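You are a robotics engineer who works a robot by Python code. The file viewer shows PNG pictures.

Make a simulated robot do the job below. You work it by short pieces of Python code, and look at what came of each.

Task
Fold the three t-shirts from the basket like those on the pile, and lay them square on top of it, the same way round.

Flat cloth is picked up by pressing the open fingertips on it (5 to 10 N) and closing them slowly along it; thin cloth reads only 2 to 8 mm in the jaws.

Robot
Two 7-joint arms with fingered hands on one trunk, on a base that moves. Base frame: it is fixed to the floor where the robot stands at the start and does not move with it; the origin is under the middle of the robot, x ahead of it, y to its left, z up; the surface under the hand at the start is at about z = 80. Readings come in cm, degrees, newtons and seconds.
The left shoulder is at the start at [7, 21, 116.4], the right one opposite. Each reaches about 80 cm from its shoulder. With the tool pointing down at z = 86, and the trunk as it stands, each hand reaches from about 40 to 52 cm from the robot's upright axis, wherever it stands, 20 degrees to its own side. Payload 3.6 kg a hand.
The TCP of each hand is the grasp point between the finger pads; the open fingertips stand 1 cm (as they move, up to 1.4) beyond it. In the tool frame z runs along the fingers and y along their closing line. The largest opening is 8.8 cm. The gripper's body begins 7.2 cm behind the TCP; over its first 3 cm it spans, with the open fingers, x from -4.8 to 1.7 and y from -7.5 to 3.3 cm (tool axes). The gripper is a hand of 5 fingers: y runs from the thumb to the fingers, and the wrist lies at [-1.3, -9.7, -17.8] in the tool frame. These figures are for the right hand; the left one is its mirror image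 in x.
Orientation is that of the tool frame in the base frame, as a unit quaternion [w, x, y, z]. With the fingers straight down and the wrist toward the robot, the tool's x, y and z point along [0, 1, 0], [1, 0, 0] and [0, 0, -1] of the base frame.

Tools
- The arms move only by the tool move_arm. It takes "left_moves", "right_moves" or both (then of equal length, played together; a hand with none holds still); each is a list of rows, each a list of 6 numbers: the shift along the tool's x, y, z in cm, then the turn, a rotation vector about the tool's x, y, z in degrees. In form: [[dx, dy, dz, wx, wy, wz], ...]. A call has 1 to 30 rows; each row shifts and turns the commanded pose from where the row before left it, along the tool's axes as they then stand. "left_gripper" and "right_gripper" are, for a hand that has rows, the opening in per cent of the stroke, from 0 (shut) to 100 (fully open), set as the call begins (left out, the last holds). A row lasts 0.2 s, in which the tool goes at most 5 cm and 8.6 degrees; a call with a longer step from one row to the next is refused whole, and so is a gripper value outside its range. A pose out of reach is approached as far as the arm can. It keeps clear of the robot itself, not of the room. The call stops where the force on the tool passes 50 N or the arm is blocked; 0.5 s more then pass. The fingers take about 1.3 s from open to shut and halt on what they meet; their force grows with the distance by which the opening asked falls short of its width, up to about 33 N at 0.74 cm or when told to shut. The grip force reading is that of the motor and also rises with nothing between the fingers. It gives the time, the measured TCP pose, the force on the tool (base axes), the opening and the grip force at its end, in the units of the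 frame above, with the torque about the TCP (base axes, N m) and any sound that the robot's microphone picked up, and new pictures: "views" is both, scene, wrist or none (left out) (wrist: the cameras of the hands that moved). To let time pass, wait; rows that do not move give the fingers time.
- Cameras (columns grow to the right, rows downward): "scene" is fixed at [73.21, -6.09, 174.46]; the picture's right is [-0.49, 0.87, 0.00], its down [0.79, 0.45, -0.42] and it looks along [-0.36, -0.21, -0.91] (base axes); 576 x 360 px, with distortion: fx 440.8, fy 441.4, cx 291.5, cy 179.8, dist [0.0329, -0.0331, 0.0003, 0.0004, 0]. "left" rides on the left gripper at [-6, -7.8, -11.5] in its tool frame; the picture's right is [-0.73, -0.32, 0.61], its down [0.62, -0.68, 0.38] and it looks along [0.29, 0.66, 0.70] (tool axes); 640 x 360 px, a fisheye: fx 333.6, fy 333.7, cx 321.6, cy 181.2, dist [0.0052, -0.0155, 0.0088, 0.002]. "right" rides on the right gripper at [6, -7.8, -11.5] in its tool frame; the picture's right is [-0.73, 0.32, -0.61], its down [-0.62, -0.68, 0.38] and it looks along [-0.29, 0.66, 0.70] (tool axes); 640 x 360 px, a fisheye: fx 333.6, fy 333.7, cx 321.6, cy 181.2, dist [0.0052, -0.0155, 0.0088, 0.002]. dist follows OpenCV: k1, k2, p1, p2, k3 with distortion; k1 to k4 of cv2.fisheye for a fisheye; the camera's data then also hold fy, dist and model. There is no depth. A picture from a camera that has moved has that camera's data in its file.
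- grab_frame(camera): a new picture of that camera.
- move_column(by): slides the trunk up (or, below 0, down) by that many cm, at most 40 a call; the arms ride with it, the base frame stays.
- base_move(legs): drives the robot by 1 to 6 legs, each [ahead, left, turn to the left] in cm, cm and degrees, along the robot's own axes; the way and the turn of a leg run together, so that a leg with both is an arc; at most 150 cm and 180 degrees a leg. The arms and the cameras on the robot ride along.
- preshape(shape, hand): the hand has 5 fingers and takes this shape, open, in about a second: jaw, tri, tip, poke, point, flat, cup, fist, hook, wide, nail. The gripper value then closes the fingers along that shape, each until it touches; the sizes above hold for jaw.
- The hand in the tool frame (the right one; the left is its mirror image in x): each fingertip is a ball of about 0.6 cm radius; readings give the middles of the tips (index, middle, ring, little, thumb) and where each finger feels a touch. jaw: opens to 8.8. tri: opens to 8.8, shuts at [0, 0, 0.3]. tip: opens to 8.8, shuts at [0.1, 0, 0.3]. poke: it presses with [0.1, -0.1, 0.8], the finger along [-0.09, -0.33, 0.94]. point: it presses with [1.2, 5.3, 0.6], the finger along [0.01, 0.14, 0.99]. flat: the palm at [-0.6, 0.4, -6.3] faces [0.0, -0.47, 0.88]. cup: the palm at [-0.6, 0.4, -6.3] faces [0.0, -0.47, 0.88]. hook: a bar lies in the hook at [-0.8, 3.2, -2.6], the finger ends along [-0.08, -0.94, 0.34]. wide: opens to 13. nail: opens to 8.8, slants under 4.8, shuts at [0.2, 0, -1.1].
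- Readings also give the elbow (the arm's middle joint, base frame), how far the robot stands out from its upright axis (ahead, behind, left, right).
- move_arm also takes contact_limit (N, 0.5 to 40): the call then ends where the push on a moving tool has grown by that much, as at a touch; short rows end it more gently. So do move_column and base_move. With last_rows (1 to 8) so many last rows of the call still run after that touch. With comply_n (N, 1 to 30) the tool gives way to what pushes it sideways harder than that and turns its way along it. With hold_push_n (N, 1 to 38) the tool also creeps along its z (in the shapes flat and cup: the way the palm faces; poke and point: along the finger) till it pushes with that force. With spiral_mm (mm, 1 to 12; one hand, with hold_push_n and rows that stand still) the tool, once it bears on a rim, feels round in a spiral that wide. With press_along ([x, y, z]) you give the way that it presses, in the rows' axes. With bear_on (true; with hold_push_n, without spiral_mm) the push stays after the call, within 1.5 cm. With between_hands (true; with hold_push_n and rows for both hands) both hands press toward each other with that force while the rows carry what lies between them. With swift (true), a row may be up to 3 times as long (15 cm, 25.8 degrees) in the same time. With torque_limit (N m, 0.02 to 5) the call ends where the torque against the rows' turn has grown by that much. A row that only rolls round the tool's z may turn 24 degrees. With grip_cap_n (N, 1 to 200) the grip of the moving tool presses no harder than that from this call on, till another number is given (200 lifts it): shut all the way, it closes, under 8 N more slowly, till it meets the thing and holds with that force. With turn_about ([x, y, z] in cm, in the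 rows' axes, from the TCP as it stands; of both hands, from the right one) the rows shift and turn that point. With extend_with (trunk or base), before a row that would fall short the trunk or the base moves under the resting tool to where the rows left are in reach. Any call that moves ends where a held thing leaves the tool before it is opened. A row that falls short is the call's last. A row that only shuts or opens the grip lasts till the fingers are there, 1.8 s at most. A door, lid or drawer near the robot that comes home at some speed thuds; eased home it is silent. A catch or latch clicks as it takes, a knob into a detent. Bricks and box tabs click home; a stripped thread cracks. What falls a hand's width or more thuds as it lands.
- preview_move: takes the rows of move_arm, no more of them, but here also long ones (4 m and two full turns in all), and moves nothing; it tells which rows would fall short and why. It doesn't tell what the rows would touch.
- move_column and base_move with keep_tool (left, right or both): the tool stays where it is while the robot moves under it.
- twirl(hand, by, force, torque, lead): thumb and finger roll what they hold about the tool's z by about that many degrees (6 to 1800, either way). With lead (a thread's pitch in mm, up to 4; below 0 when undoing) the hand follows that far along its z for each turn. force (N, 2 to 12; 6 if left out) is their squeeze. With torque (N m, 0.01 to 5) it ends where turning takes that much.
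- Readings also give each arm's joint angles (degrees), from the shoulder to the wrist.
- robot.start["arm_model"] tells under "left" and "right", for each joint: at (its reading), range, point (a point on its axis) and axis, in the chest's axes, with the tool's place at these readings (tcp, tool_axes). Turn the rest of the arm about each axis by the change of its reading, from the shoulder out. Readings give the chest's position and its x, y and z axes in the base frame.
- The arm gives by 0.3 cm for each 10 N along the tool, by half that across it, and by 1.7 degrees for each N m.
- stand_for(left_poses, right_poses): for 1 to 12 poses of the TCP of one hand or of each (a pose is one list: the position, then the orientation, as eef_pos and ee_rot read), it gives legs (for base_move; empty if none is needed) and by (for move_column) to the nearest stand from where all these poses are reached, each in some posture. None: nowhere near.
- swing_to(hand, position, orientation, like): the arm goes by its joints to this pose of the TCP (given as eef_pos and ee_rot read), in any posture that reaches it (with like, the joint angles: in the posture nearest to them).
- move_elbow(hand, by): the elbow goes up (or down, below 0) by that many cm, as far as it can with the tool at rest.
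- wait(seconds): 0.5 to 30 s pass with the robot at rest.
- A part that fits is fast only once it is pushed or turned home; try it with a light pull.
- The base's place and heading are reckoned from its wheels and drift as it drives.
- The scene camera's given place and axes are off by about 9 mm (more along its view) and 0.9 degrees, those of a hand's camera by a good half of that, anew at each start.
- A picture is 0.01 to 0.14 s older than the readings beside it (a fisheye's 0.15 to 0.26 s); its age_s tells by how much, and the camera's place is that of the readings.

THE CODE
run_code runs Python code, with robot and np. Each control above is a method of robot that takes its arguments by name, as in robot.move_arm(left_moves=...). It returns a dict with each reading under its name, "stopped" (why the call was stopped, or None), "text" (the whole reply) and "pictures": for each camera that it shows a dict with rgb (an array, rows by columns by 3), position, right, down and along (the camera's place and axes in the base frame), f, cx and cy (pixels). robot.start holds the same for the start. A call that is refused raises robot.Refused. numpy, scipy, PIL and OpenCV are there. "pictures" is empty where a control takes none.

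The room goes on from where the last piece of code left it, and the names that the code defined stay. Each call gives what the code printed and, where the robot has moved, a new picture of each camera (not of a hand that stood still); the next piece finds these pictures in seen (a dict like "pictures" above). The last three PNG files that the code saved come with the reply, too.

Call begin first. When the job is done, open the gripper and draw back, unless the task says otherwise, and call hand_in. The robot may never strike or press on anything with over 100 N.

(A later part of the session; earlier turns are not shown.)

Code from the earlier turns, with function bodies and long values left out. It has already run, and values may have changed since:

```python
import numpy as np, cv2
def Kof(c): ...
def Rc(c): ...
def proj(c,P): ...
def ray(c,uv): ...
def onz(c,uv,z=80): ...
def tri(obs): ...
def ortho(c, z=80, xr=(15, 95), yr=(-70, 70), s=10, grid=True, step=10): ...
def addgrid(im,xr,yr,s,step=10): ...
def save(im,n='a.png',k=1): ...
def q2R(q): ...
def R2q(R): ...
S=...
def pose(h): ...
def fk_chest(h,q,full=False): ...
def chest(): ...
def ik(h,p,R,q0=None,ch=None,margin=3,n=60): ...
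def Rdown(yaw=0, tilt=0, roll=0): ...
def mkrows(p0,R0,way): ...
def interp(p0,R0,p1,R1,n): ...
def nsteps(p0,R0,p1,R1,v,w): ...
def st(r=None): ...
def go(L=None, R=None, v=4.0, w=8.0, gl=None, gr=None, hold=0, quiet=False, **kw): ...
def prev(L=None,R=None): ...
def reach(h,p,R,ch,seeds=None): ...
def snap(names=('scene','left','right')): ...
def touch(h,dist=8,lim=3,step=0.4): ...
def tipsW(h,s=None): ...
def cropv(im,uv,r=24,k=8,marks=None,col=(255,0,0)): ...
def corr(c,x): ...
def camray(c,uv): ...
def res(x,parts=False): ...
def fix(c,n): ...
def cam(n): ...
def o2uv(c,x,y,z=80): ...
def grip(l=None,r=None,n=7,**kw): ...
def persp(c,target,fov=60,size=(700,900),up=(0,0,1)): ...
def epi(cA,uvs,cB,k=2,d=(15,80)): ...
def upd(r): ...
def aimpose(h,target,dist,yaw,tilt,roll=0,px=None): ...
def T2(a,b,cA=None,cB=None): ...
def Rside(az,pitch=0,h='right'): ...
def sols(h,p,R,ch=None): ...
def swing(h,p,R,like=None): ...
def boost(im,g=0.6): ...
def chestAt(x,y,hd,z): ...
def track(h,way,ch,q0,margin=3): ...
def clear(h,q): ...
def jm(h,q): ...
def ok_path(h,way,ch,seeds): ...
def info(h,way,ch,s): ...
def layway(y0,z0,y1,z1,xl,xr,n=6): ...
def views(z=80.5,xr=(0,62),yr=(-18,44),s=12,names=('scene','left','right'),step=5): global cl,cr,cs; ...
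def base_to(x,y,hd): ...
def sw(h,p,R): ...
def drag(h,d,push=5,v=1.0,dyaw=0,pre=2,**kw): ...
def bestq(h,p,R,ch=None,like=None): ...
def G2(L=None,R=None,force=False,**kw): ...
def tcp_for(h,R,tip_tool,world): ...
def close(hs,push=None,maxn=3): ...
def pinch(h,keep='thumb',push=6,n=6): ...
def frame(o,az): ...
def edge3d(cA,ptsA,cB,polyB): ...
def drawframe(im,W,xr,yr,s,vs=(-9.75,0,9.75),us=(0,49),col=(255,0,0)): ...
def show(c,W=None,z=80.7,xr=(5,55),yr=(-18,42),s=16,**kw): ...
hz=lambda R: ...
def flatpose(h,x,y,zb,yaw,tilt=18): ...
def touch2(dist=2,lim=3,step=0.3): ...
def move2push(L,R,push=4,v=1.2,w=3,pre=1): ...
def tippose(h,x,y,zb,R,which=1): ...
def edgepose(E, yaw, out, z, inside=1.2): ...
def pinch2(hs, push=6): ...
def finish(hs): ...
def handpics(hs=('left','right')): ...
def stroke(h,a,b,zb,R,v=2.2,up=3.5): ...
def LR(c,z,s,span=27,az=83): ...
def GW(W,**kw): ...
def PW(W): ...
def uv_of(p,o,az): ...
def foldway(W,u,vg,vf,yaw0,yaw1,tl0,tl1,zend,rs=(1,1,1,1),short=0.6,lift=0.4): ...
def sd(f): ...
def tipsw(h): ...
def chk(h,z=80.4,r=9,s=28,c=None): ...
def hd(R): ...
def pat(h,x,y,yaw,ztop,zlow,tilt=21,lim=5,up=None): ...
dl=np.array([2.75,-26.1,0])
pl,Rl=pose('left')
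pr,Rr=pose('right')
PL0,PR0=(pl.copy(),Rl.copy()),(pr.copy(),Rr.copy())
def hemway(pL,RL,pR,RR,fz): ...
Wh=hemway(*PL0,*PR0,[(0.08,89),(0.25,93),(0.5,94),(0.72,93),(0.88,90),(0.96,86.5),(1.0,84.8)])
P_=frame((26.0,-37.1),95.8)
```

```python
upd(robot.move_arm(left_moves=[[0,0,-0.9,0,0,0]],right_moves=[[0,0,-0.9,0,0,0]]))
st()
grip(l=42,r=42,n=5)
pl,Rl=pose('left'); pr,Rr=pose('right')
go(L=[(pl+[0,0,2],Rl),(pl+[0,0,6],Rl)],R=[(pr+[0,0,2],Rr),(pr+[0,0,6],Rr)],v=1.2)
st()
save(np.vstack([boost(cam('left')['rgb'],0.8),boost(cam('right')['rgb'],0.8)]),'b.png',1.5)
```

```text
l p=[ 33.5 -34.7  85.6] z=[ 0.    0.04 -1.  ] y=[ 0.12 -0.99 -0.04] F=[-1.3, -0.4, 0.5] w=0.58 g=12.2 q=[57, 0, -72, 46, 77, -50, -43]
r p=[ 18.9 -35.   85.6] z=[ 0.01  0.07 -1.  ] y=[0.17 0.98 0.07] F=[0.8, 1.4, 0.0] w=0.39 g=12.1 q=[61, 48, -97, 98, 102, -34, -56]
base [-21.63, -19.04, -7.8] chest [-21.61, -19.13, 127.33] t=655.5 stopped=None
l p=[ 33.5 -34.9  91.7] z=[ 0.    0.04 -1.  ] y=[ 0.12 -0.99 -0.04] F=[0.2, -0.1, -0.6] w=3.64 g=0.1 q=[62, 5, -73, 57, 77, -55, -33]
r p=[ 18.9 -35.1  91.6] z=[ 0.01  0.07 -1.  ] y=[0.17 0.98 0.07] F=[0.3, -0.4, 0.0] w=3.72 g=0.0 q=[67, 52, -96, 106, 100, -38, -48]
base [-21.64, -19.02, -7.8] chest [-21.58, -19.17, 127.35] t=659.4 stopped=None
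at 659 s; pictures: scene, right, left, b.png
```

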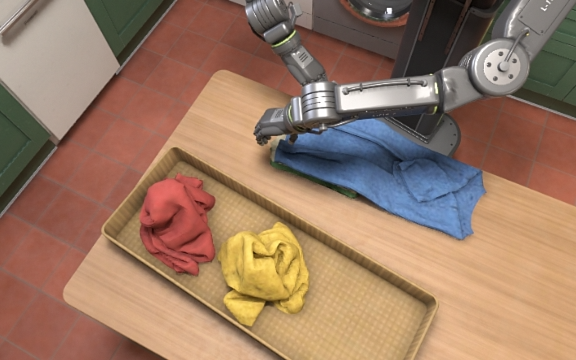

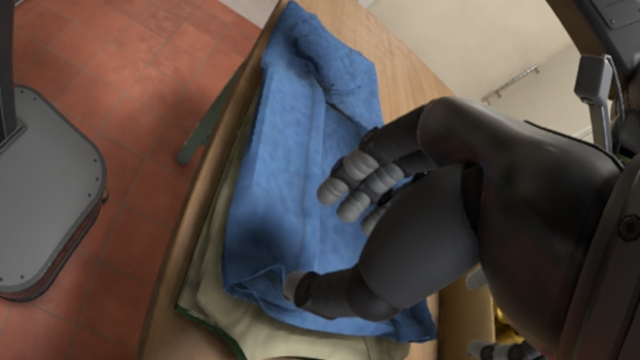

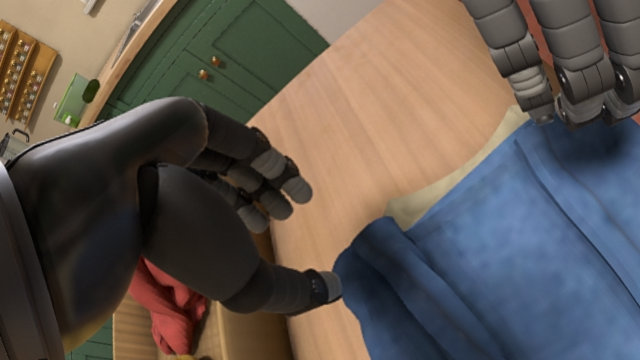

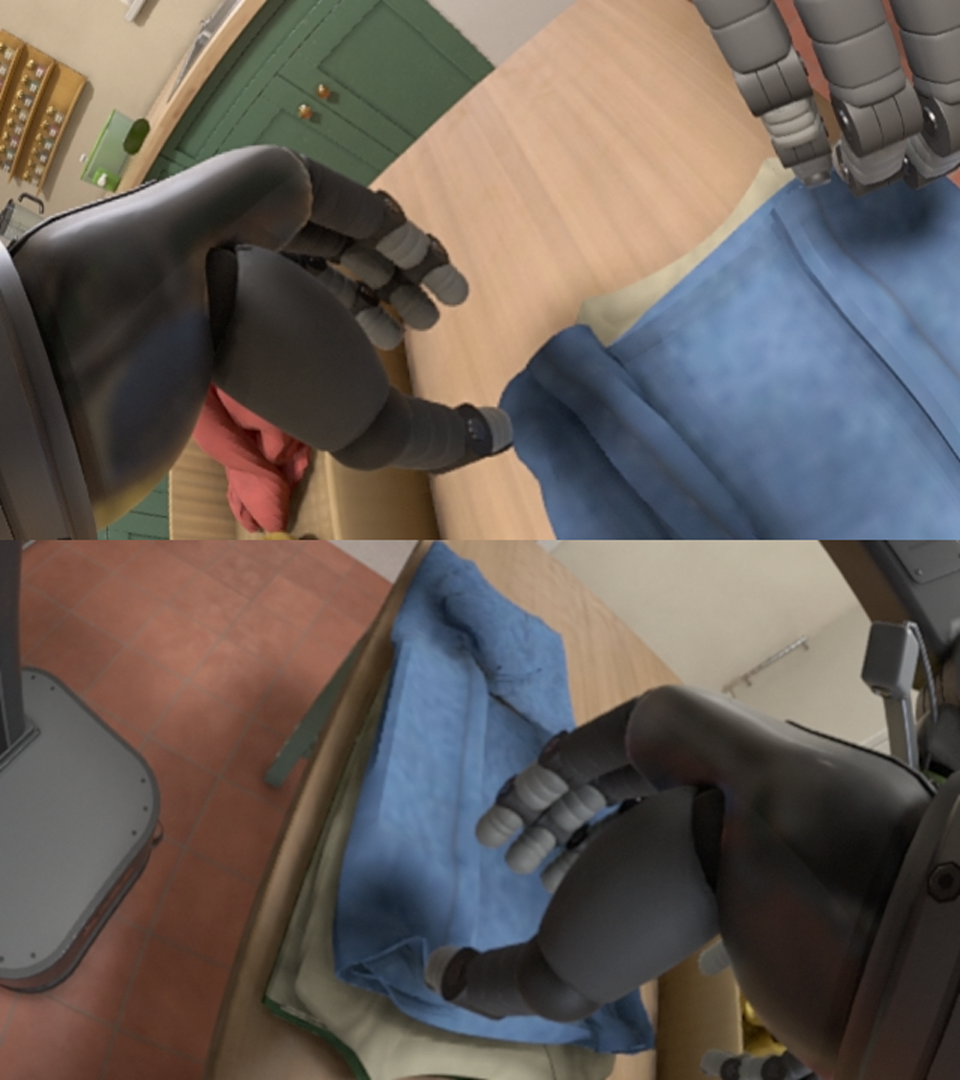

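```python
pl,Rl=pose('left'); pr,Rr=pose('right')
G2(L=[(pl+[0,4,8],Rl),(np.array([24,10,102.]),Rdown(-60,0))],R=[(pr+[0,-4,6],Rr),(np.array([22,-48,101.]),Rdown(45,0))])
st()
cs=cam('scene'); cl=cam('left'); cr=cam('right')
save(show(cs,P_,z=84.5,xr=(8,42),yr=(-44,16),s=17),'a.png')
save(show(cr,P_,z=84.5,xr=(8,42),yr=(-44,16),s=17),'b.png')
save(show(cl,P_,z=81,xr=(8,42),yr=(-44,16),s=17),'c.png')
```

```text
l p=[ 24.   10.  101.7] z=[-0.   -0.01 -1.  ] y=[ 0.5  -0.87  0.01] F=[-0.5, -0.6, -0.3] w=3.64 g=0.0 q=[44, 91, -59, 113, 110, -45, -42]
r p=[ 22. -48. 101.] z=[ 0. -0. -1.] y=[0.71 0.7  0.  ] F=[0.7, -0.1, 0.7] w=3.71 g=0.1 q=[81, 71, -95, 114, 89, -42, -13]
base [-21.64, -19.02, -7.8] chest [-21.68, -19.02, 127.21] t=663.0 stopped=None
at 663 s; pictures: scene, right, left, a.png, b.png, c.png
```

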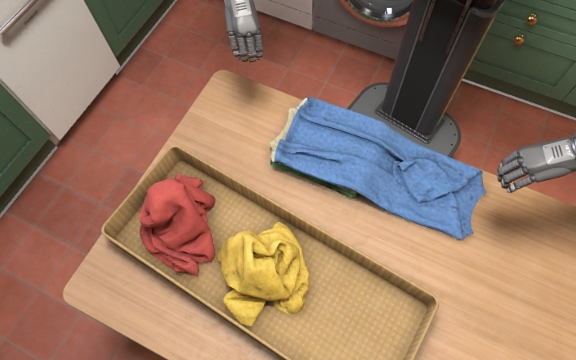

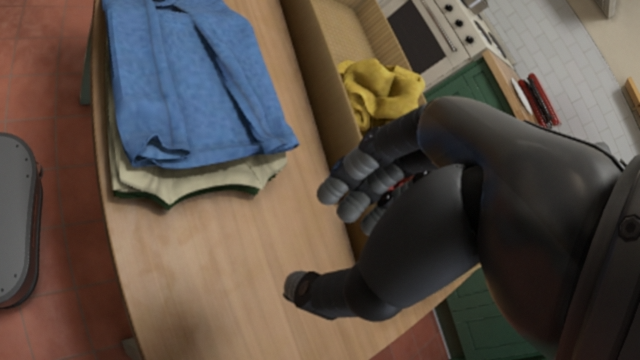

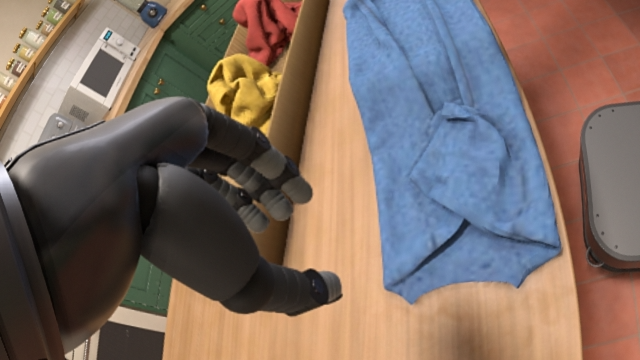

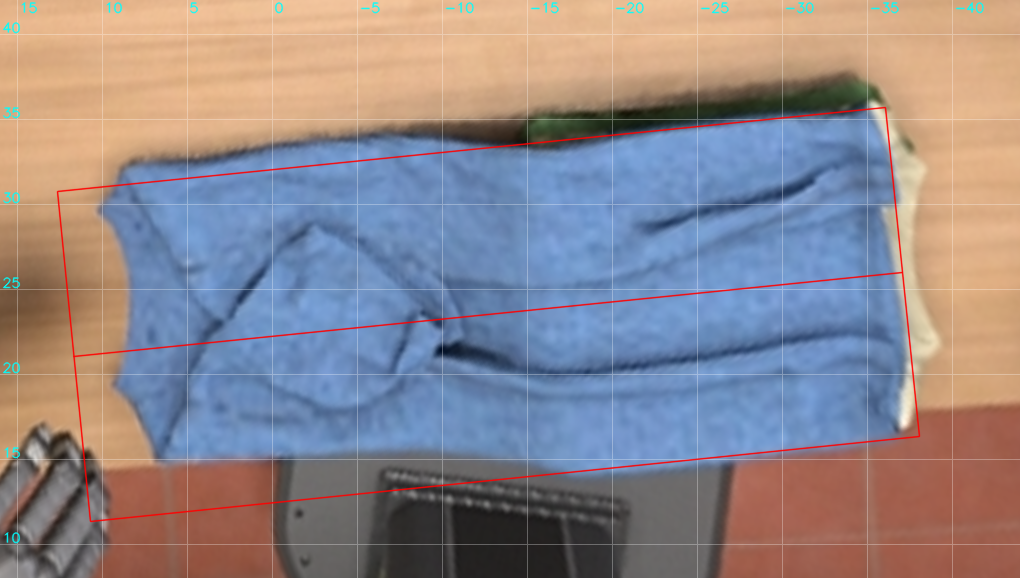

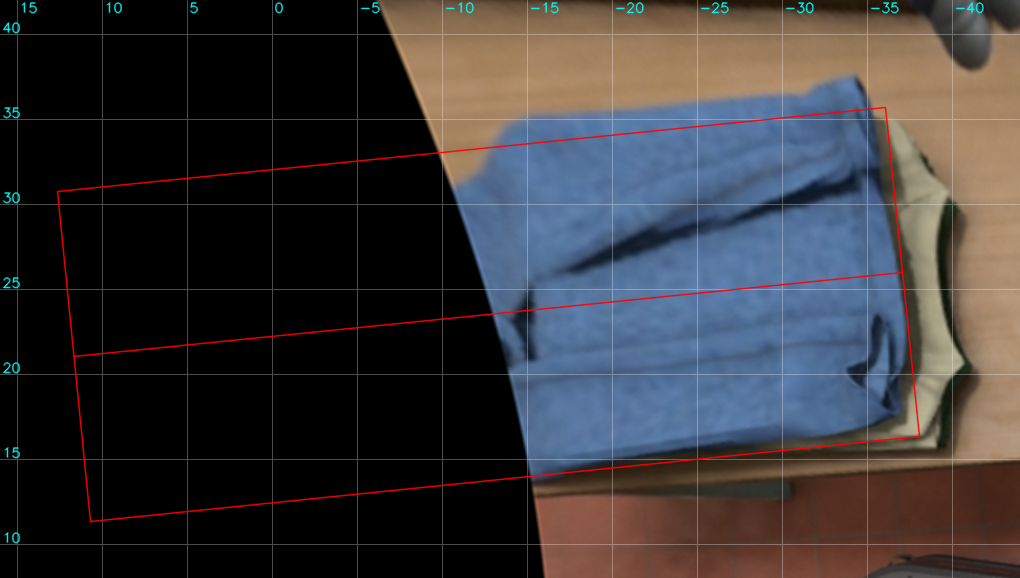

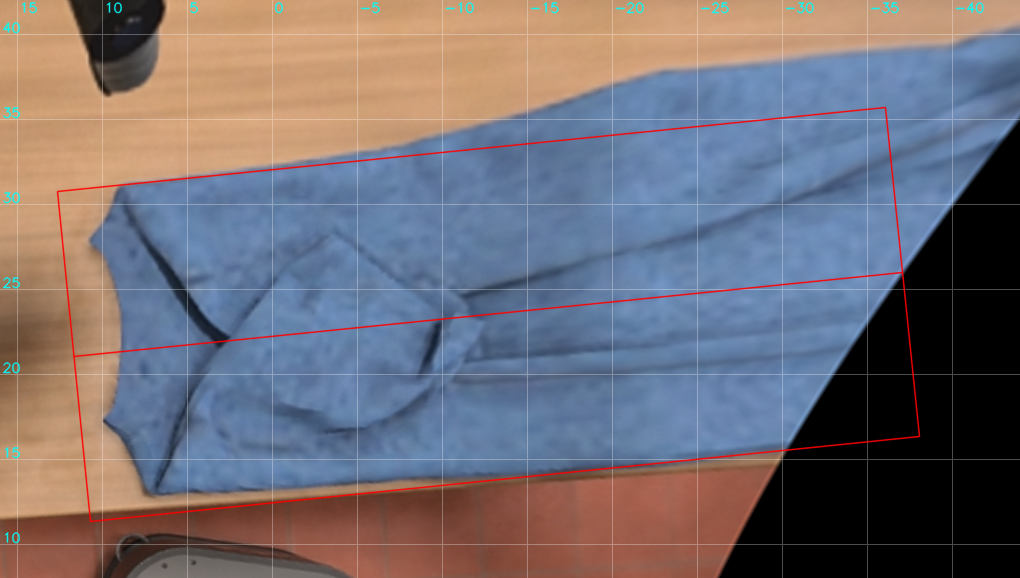

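```python
base_to(-21,-14,10)
def halfway(pL,pR,eL,eR,yawL=-88,yawR=84,zt=0,tL=-30,tR=35):
    o=[]
    # fraction along, height, tilt fraction
    for f,z,t in [(0.05,85.5,0.1),(0.2,91+0.3*zt,0.35),(0.44,94.5+0.7*zt,0.65),(0.68,94.5+zt,0.85),(0.85,91.5+zt,0.95),(0.96,88.6+zt,1),(1.0,87.2+zt,1)]:
        a=pL+(eL-pL)*f; b=pR+(eR-pR)*f; a[2]=b[2]=z
        o.append(((a,Rdown(yawL,tL*t)),(b,Rdown(yawR,tR*t))))
    return o
CL=(np.array([15.3,6.75,82.6]),Rdown(-88,4.4)); CR=(np.array([28.8,8.4,82.6]),Rdown(84,-1.8))
eL=np.array([18.4,-35.35,0]); eR=np.array([32.0,-34.9,0])
print(np.round(bestq('left',CL[0]+[0,0,8],CL[1])),np.round(bestq('right',CR[0]+[0,0,8],CR[1])))
sw('left',CL[0]+[0,0,8],CL[1]); sw('right',CR[0]+[0,-2,10],CR[1])
st()
PW([(CL,CR)]+halfway(CL[0],CR[0],eL,eR))
```

```text
[ 44.  55. -69. 106.  98. -56. -63.] [ 62.   1. -81.  60.  74. -50. -21.]
l p=[15.3  6.9 90.6] z=[ 0.   -0.08 -1.  ] y=[ 0.03 -1.    0.08] F=[0.2, -0.4, 0.5] w=3.64 g=0.1 q=[41, 55, -65, 107, 97, -58, -63]
r p=[28.7  6.4 92.5] z=[-0.01 -0.03 -1.  ] y=[ 0.1   0.99 -0.03] F=[0.2, 0.4, 0.7] w=3.71 g=0.1 q=[62, 6, -78, 68, 71, -54, -18]
base [-21.28, -13.58, 9.8] chest [-20.78, -13.96, 127.31] t=669.6 stopped=None
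left hand would fall short: row 7, 8 (row 7: joint 2 at its end (1 is at the shoulder); short by 5.5 cm and 2.0 degrees; no clear posture reaches the last pose from here; it does with the base 0.0 cm ahead and -20.0 to the left; with extend_with the robot looks for a place from which the rows are in reach)
left
at 670 s; pictures: scene, right, left
```

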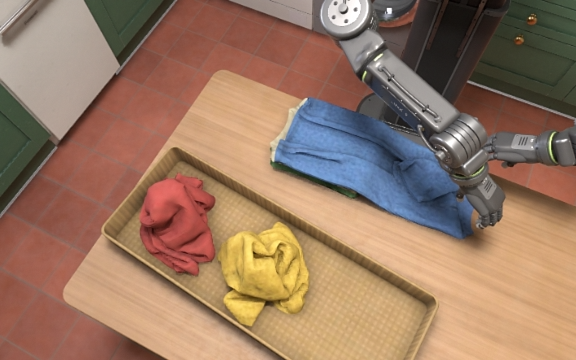

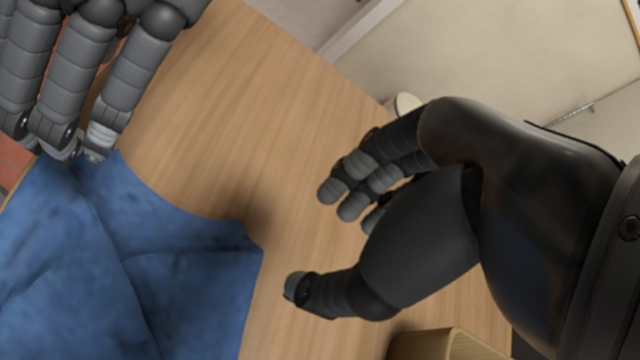

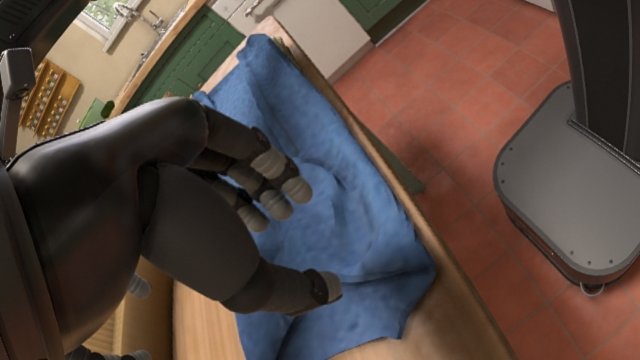

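```python
def halfway(pL,pR,eL,eR,yawL=-88,yawR=84,zt=0,tL=-30,tR=35):
    o=[]
    for f,z,t in [(0.05,85.5,0.1),(0.17,90.5+0.3*zt,0.3),(0.30,93.7+0.8*zt,0.55),(0.72,93.7+zt,0.85),(0.86,91.3+zt,0.95),(0.96,88.6+zt,1),(1.0,87.2+zt,1)]:
        a=pL+(eL-pL)*f; b=pR+(eR-pR)*f; a[2]=b[2]=z
        o.append(((a,Rdown(yawL,tL*t)),(b,Rdown(yawR,tR*t))))
    return o
def shiftW(W,d): return [tuple((p+np.array(d),R) for p,R in w) for w in W]
Wf=halfway(CL[0],CR[0],eL,eR)
PW([(CL,CR)]+Wf[:3]+shiftW(Wf[3:],[0,15,0]))
G2(L=[(CL[0]+[0,0,3],CL[1])],R=[(CR[0]+[0,0,3],CR[1])],gl=60,gr=60,hold=3,v=3)
st()
save(np.hstack([chk('left',80.5),chk('right',80.5)]),'a.png')
```

```text
every row is in reach
left 
l p=[15.3  6.7 85.6] z=[-0.   -0.07 -1.  ] y=[ 0.03 -1.    0.07] F=[0.2, 0.4, -0.1] w=5.41 g=0.1 q=[38, 52, -67, 101, 95, -55, -68]
r p=[28.9  8.4 85.7] z=[-0.   -0.03 -1.  ] y=[ 0.1   0.99 -0.03] F=[1.0, -0.2, 0.1] w=5.06 g=0.1 q=[58, -2, -80, 51, 74, -46, -28]
base [-21.28, -13.58, 9.8] chest [-20.86, -13.88, 127.19] t=671.7 stopped=None
at 672 s; pictures: scene, right, left, a.png
```

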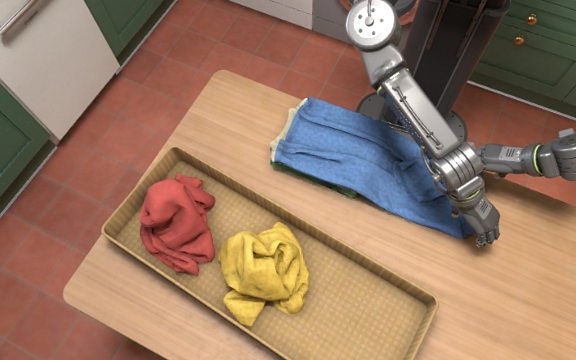

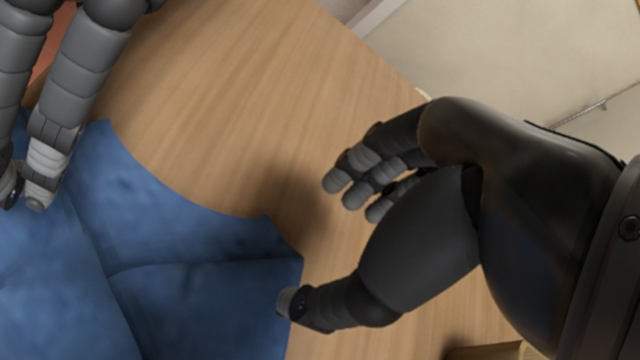

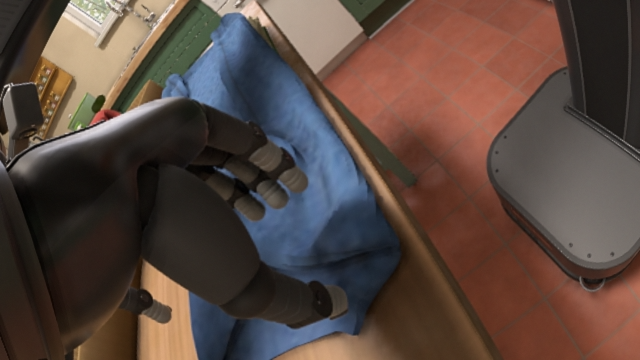

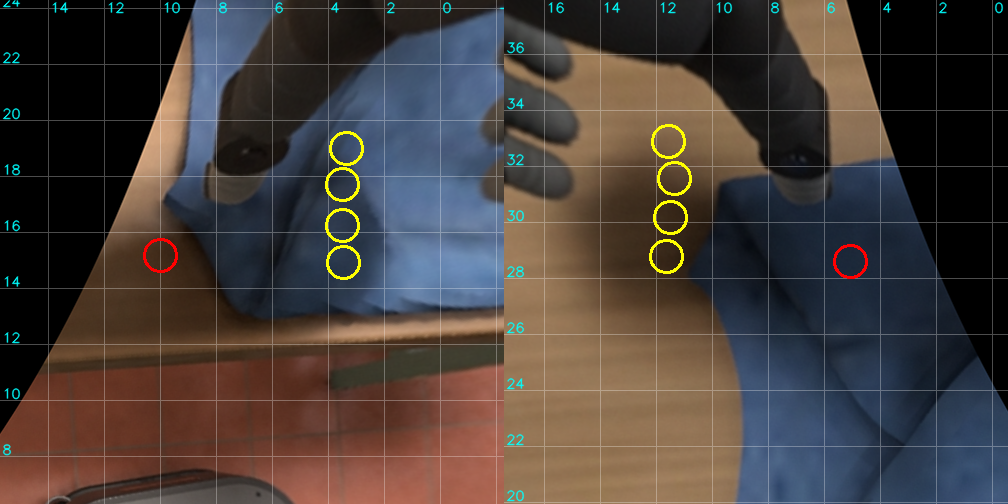

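```python
CL=(np.array([15.6,6.5,83.0]),Rdown(-88,4.4)); CR=(np.array([28.4,8.4,83.0]),Rdown(84,-1.8))
G2(L=[CL],R=[CR],v=2)
touch2(dist=2.6)
st()
pinch2({'left':'fingers','right':'thumb'})
st()
h1=handpics()
finish(['left','right'])
pl,Rl=pose('left'); pr,Rr=pose('right')
PL0,PR0=(pl.copy(),Rl.copy()),(pr.copy(),Rr.copy())
go(L=[(pl+[0,-0.3,2],Rl),(pl+[0,-1,4],Rl)],R=[(pr+[0,-0.3,2],Rr),(pr+[0,-1,4],Rr)],v=0.7)
st()
save(np.vstack([h1,handpics()]),'a.png',1.5)
```

```text
l p=[15.6  6.5 81.3] z=[ 0.   -0.08 -1.  ] y=[ 0.03 -1.    0.08] F=[0.0, 0.9, -0.1] w=5.27 g=0.0 q=[35, 47, -67, 92, 95, -53, -75]
r p=[28.4  8.4 81.3] z=[-0.   -0.03 -1.  ] y=[ 0.11  0.99 -0.03] F=[0.5, 0.3, 3.1] w=5.50 g=0.1 q=[55, -6, -83, 40, 80, -40, -37]
base [-21.27, -13.58, 9.8] chest [-20.85, -13.75, 127.44] t=677.0 stopped=stopped in row 9 (right hand): the force on the tool changed by as much as was asked; the commanded pose now lies on the row's line, as far along as the tool got
l p=[15.7  4.8 81.2] z=[ 0.01 -0.08 -1.  ] y=[ 0.03 -1.    0.08] F=[-0.2, -1.7, 3.8] w=1.30 g=5.6 q=[35, 45, -68, 92, 93, -52, -73]
r p=[28.2  6.5 81.1] z=[-0.   -0.03 -1.  ] y=[ 0.11  0.99 -0.03] F=[0.2, 0.0, 2.5] w=1.35 g=7.4 q=[54, -1, -84, 48, 78, -40, -34]
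base [-21.27, -13.58, 9.8] chest [-20.88, -13.7, 127.39] t=678.5 stopped=None
l p=[15.8  3.8 85.3] z=[ 0.   -0.08 -1.  ] y=[ 0.03 -1.    0.08] F=[0.2, 0.4, 0.3] w=0.56 g=12.9 q=[37, 47, -67, 100, 91, -54, -65]
r p=[28.4  5.4 85. ] z=[-0.   -0.03 -1.  ] y=[ 0.11  0.99 -0.03] F=[0.0, 0.3, -0.4] w=0.01 g=11.8 q=[58, 5, -84, 61, 74, -44, -24]
base [-21.27, -13.58, 9.8] chest [-20.78, -13.71, 127.33] t=682.1 stopped=None
at 682 s; pictures: scene, right, left, a.png
```

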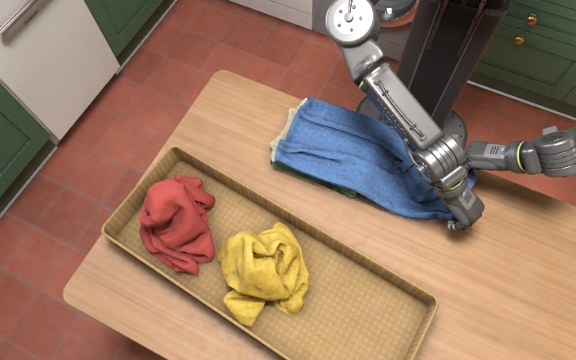

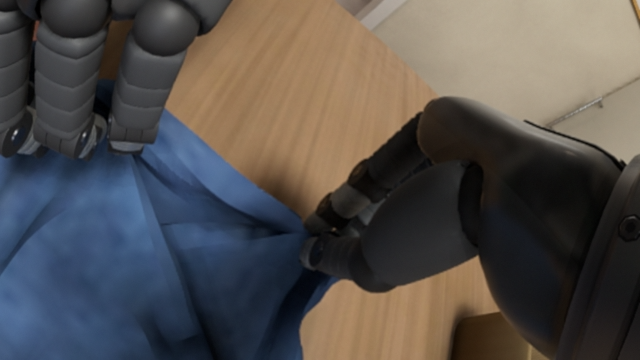

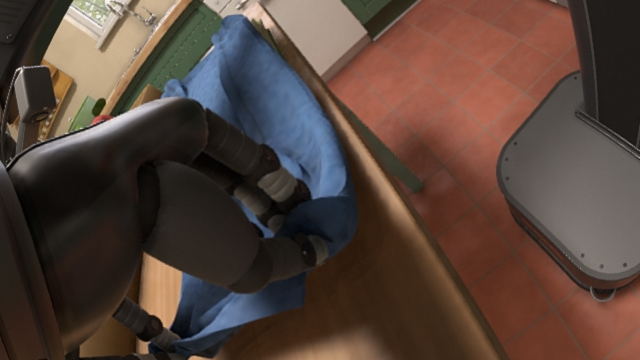

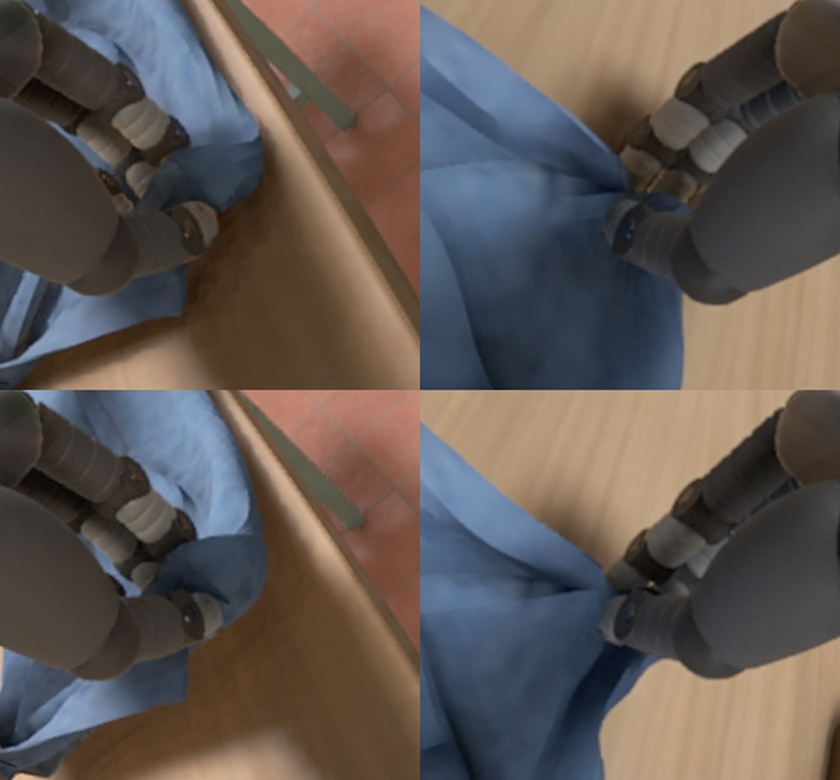

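```python
print(S['right_fingertips'],S['left_fingertips'])
print([l for l in S['text'].split('\n') if 'touch' in l or 'finger' in l])
cs=cam('scene'); cl=cam('left'); cr=cam('right')
pr,Rr=pose('right')
a=persp(cr,pr,fov=50,size=(600,600))['rgb']; b=persp(cl,pr,fov=50,size=(600,600))['rgb']; c=persp(cs,pr,fov=10,size=(600,600))['rgb']
save(boost(np.hstack([a,b,c]),0.7),'a.png')
```

```text
[[0.39, 0.46, 0.38], [-0.89, 0.22, 0.35], [-2.44, -0.14, 0.02], [-3.47, -0.05, -1.0], [-0.01, -0.77, 0.2]] [[-0.68, 0.61, 0.31], [0.9, 0.68, 0.32], [2.36, 0.2, 0.1], [3.55, 0.44, -0.91], [-0.1, -0.84, 0.17]]
['left_fingertips: [[-0.68, 0.61, 0.31], [0.9, 0.68, 0.32], [2.36, 0.2, 0.1], [3.55, 0.44, -0.91], [-0.1, -0.84, 0.17]]', 'right_fingertips: [[0.39, 0.46, 0.38], [-0.89, 0.22, 0.35], [-2.44, -0.14, 0.02], [-3.47, -0.05, -1.0], [-0.01, -0.77, 0.2]]']
at 682 s; pictures: a.png
```

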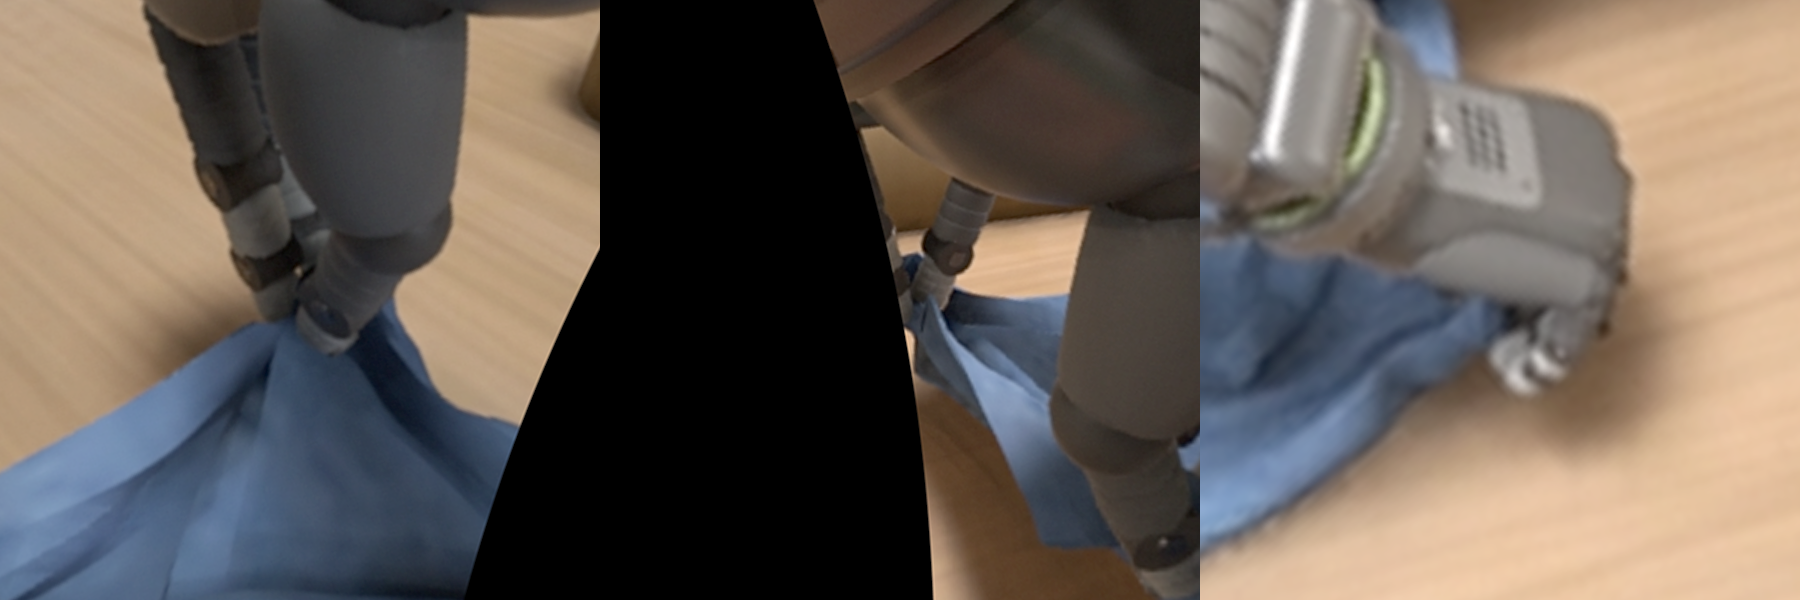

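```python
Wf=halfway(PL0[0],PR0[0],eL,eR)
GW(Wf[1:3],v=1.5,w=6)
st()
save(show(cam('scene'),P_,z=84.5,xr=(8,42),yr=(-44,16),s=17),'a.png')
```

```text
l p=[16.5 -7.3 93.6] z=[-0.    0.28 -0.96] y=[ 0.03 -0.96 -0.28] F=[0.9, -0.1, 0.8] w=0.55 g=11.3 q=[61, 28, -83, 110, 70, -72, -19]
r p=[29.2 -5.8 93.8] z=[ 0.04  0.33 -0.94] y=[0.1  0.94 0.33] F=[-0.4, -0.1, 0.5] w=0.01 g=12.5 q=[51, 35, -72, 92, 91, -35, -40]
base [-21.27, -13.58, 9.8] chest [-20.83, -13.96, 127.24] t=685.8 stopped=None
at 686 s; pictures: scene, right, left, a.png
```

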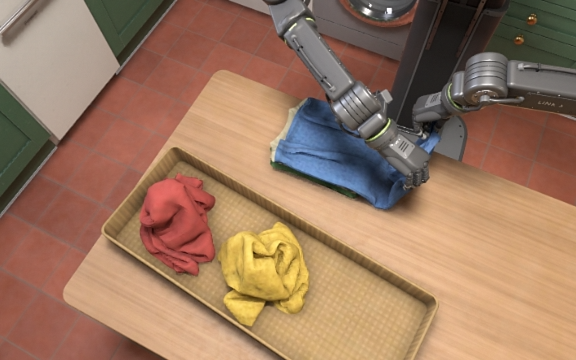

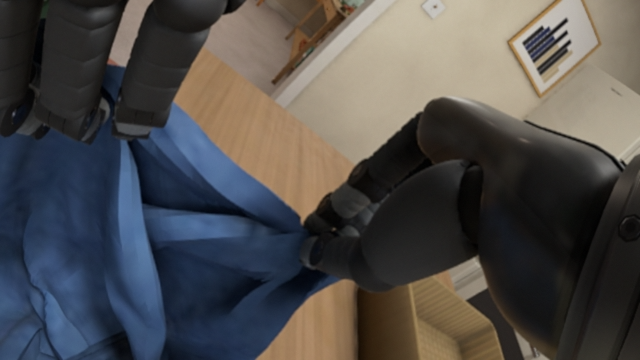

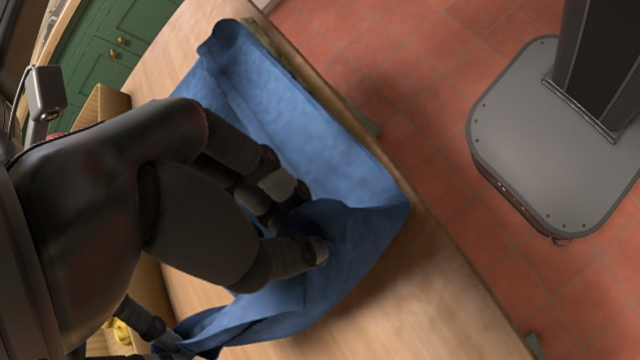

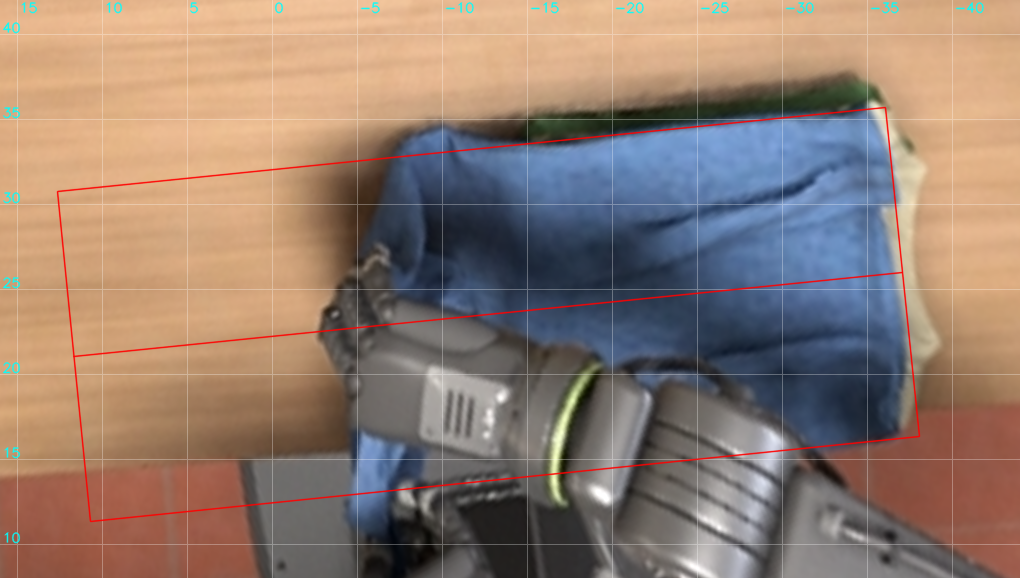

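```python
bx,by,bh=S['robot x, y, heading']
base_to(bx+1.2,by-15,bh)
st()
eL=np.array([18.2,-35.35,0]); eR=np.array([32.6,-35.5,0])
Wf=halfway(PL0[0],PR0[0],eL,eR)
GW(Wf[3:6],v=1.6,w=6)
st()
save(show(cam('scene'),P_,z=85.5,xr=(8,42),yr=(-48,0),s=20),'a.png')
```

```text
l p=[ 17.5 -22.1  93.4] z=[-0.    0.28 -0.96] y=[ 0.03 -0.96 -0.28] F=[-0.2, 0.3, 0.5] w=0.55 g=11.5 q=[61, 28, -83, 110, 70, -72, -18]
r p=[ 30.4 -20.6  93.9] z=[ 0.03  0.33 -0.94] y=[0.1  0.94 0.33] F=[-0.4, -0.7, 0.7] w=0.01 g=11.8 q=[51, 35, -72, 92, 91, -35, -40]
base [-20.09, -29.16, 9.5] chest [-19.78, -28.82, 127.13] t=688.2 stopped=None
l p=[ 18.3 -34.   88.8] z=[-0.02  0.51 -0.86] y=[ 0.03 -0.86 -0.51] F=[0.5, -0.2, 0.3] w=0.51 g=12.4 q=[67, -3, -98, 83, 69, -74, -9]
r p=[ 32.3 -34.   88.5] z=[ 0.06  0.57 -0.82] y=[0.09 0.82 0.57] F=[-2.2, -0.2, -0.9] w=0.01 g=12.3 q=[28, 42, -46, 76, 128, -50, -94]
base [-20.09, -29.16, 9.5] chest [-19.69, -29.02, 127.17] t=690.8 stopped=None
at 691 s; pictures: scene, right, left, a.png
```

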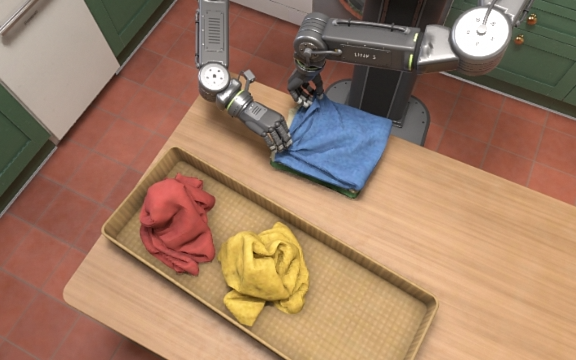

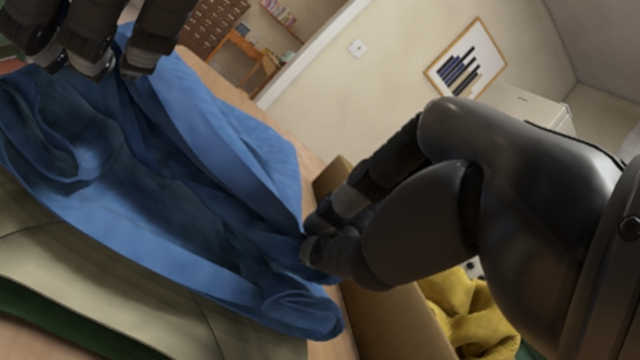

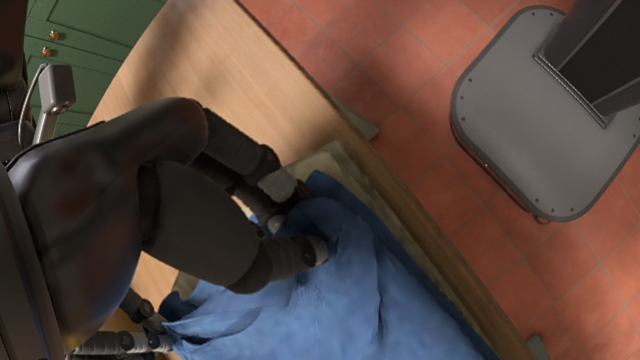

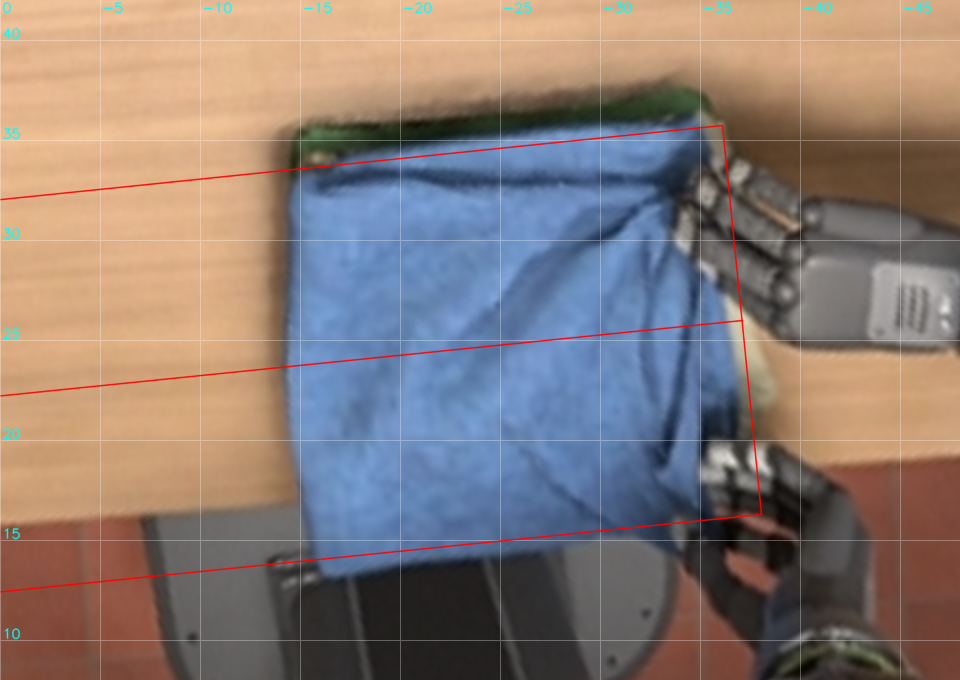

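```python
G2(L=[(np.array([18.7,-35.5,87.5]),Rdown(-88,-33))],R=[(np.array([33.2,-35.7,87.3]),Rdown(84,40))],v=0.8,w=4)
st()
save(show(cam('scene'),P_,z=86,xr=(8,42),yr=(-48,0),s=20),'a.png')
```

```text
l p=[ 18.8 -35.5  87.4] z=[-0.02  0.54 -0.84] y=[ 0.03 -0.84 -0.54] F=[2.6, -0.1, -0.5] w=0.51 g=12.2 q=[66, -8, -99, 75, 68, -75, -10]
r p=[ 33.3 -35.6  87.2] z=[ 0.06  0.65 -0.76] y=[0.08 0.76 0.65] F=[-3.1, 1.1, 0.5] w=0.01 g=12.1 q=[27, 38, -41, 66, 134, -59, -104]
base [-20.09, -29.16, 9.5] chest [-19.71, -29.0, 127.17] t=692.0 stopped=None
at 692 s; pictures: scene, right, left, a.png
```

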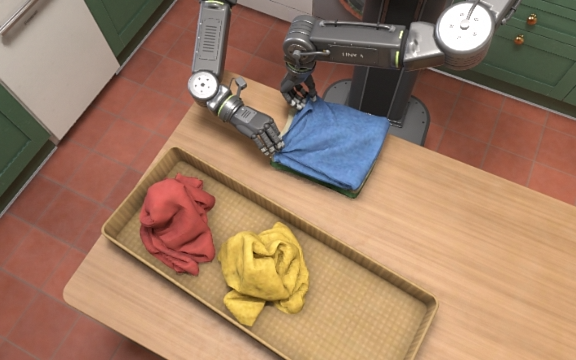

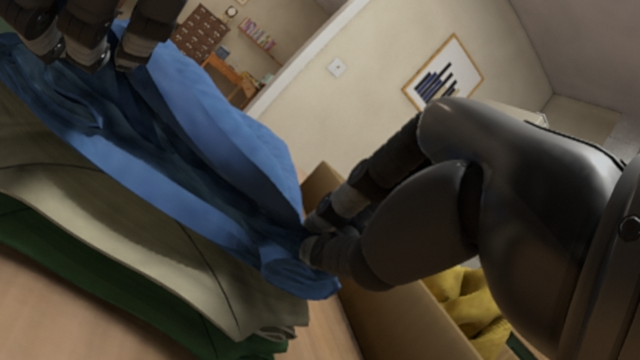

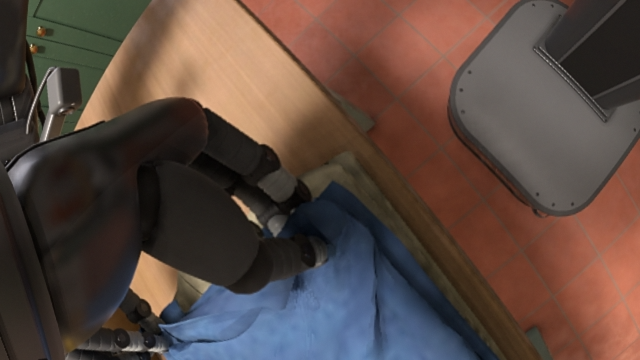

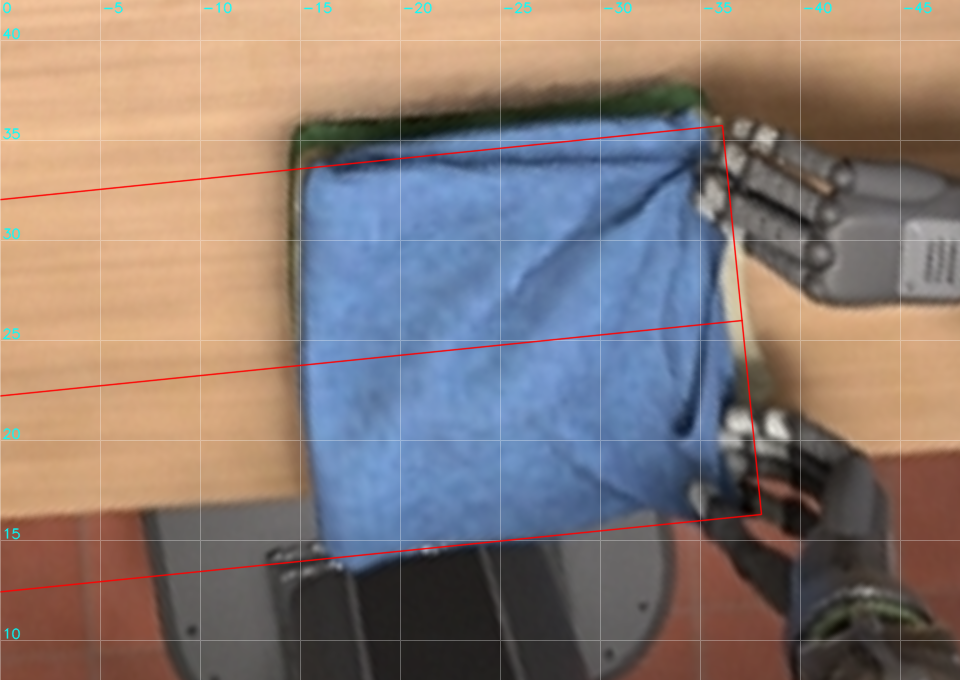

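```python
pl,Rl=pose('left'); pr,Rr=pose('right')
go(L=[(pl+[0.2,0,0.2],Rl)],R=[(pr+[-0.3,0,0.3],Rr)],gl=32,gr=32,hold=4,v=1)
pl,Rl=pose('left'); pr,Rr=pose('right')
G2(L=[(pl+[0,-2,0.2],Rl),(pl+[0,-4.5,1.0],Rl)],R=[(pr+[0,-2,0.2],Rr),(pr+[0,-5,0.8],Rr)],v=0.9)
st()
save(show(cam('scene'),P_,z=86,xr=(8,42),yr=(-48,0),s=20),'a.png')
```

```text
l p=[ 19.1 -39.8  88.6] z=[-0.01  0.54 -0.84] y=[ 0.03 -0.84 -0.54] F=[0.0, -0.7, -0.1] w=2.88 g=0.0 q=[66, -17, -99, 66, 70, -75, -12]
r p=[ 33.  -40.6  88.3] z=[ 0.07  0.65 -0.76] y=[0.08 0.76 0.65] F=[0.4, -0.3, 0.0] w=2.71 g=0.0 q=[24, 42, -37, 66, 136, -64, -104]
base [-20.09, -29.16, 9.5] chest [-19.59, -29.1, 127.32] t=695.8 stopped=None
at 696 s; pictures: scene, right, left, a.png
```

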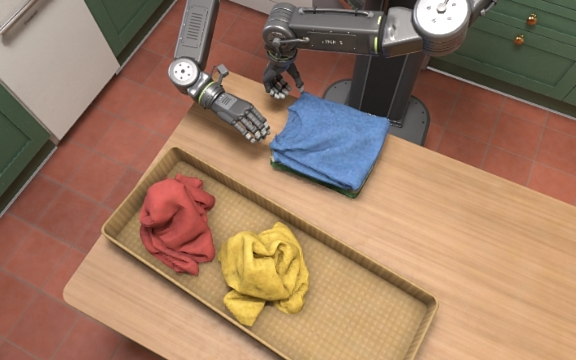

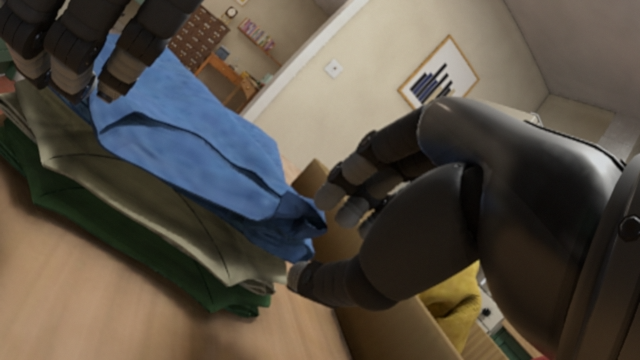

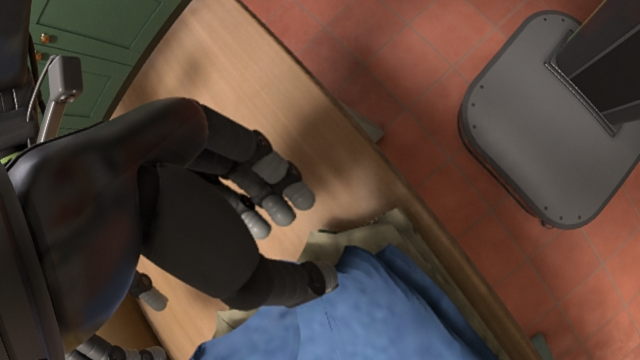

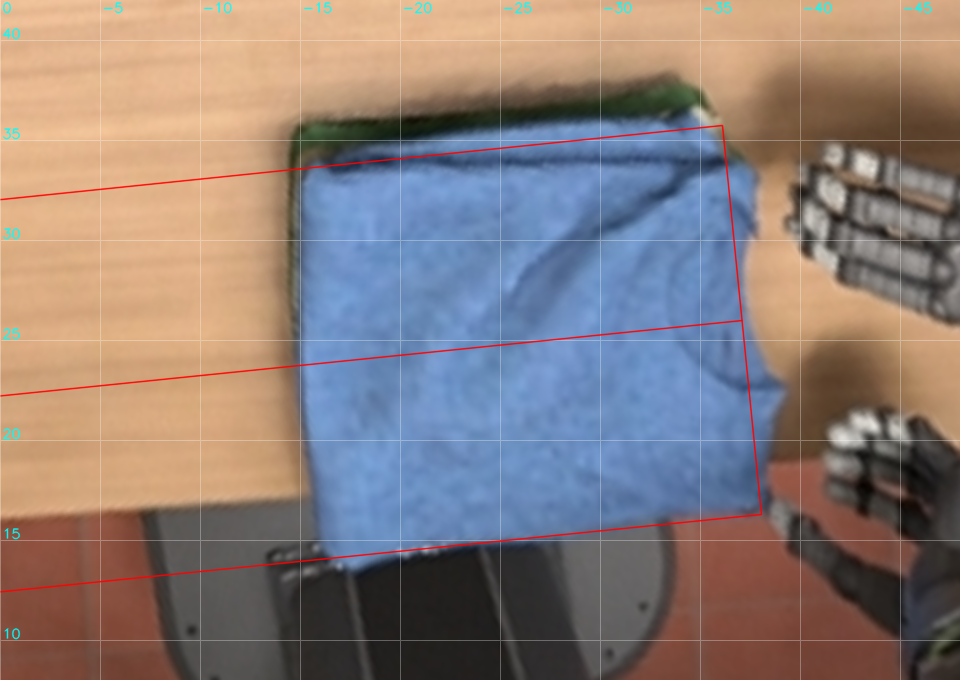

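```python
cr0=cam('right')
save(boost(persp(cr0,(27,-36,85),fov=80,size=(1100,600))['rgb'],0.8),'b.png')
upd(robot.move_column(by=9))
pl,Rl=pose('left')
G2(L=[(pl+[0,12,3],Rdown(-80,0)),(np.array([22,-6,100.]),Rdown(-70,0))],R=[(np.array([24,-50,101.]),Rdown(55,5))])
st()
cs=cam('scene'); cl=cam('left'); cr=cam('right')
save(np.hstack([show(c,P_,z=86,xr=(9,41),yr=(-43,-10),s=17) for c in (cs,cl,cr)]),'a.png')
```

```text
l p=[ 21.8  -5.9 100.1] z=[ 0. -0. -1.] y=[ 0.35 -0.94  0.  ] F=[0.6, 0.0, -0.3] w=2.92 g=0.1 q=[58, 56, -83, 103, 94, -45, -44]
r p=[ 23.9 -49.8 100.9] z=[ 0.05  0.07 -1.  ] y=[0.57 0.82 0.09] F=[0.6, 0.8, 0.1] w=2.71 g=0.0 q=[25, 83, -59, 119, 76, -23, -14]
base [-20.09, -29.16, 9.5] chest [-19.77, -28.88, 136.34] t=700.3 stopped=None
at 700 s; pictures: scene, right, left, b.png, a.png
```

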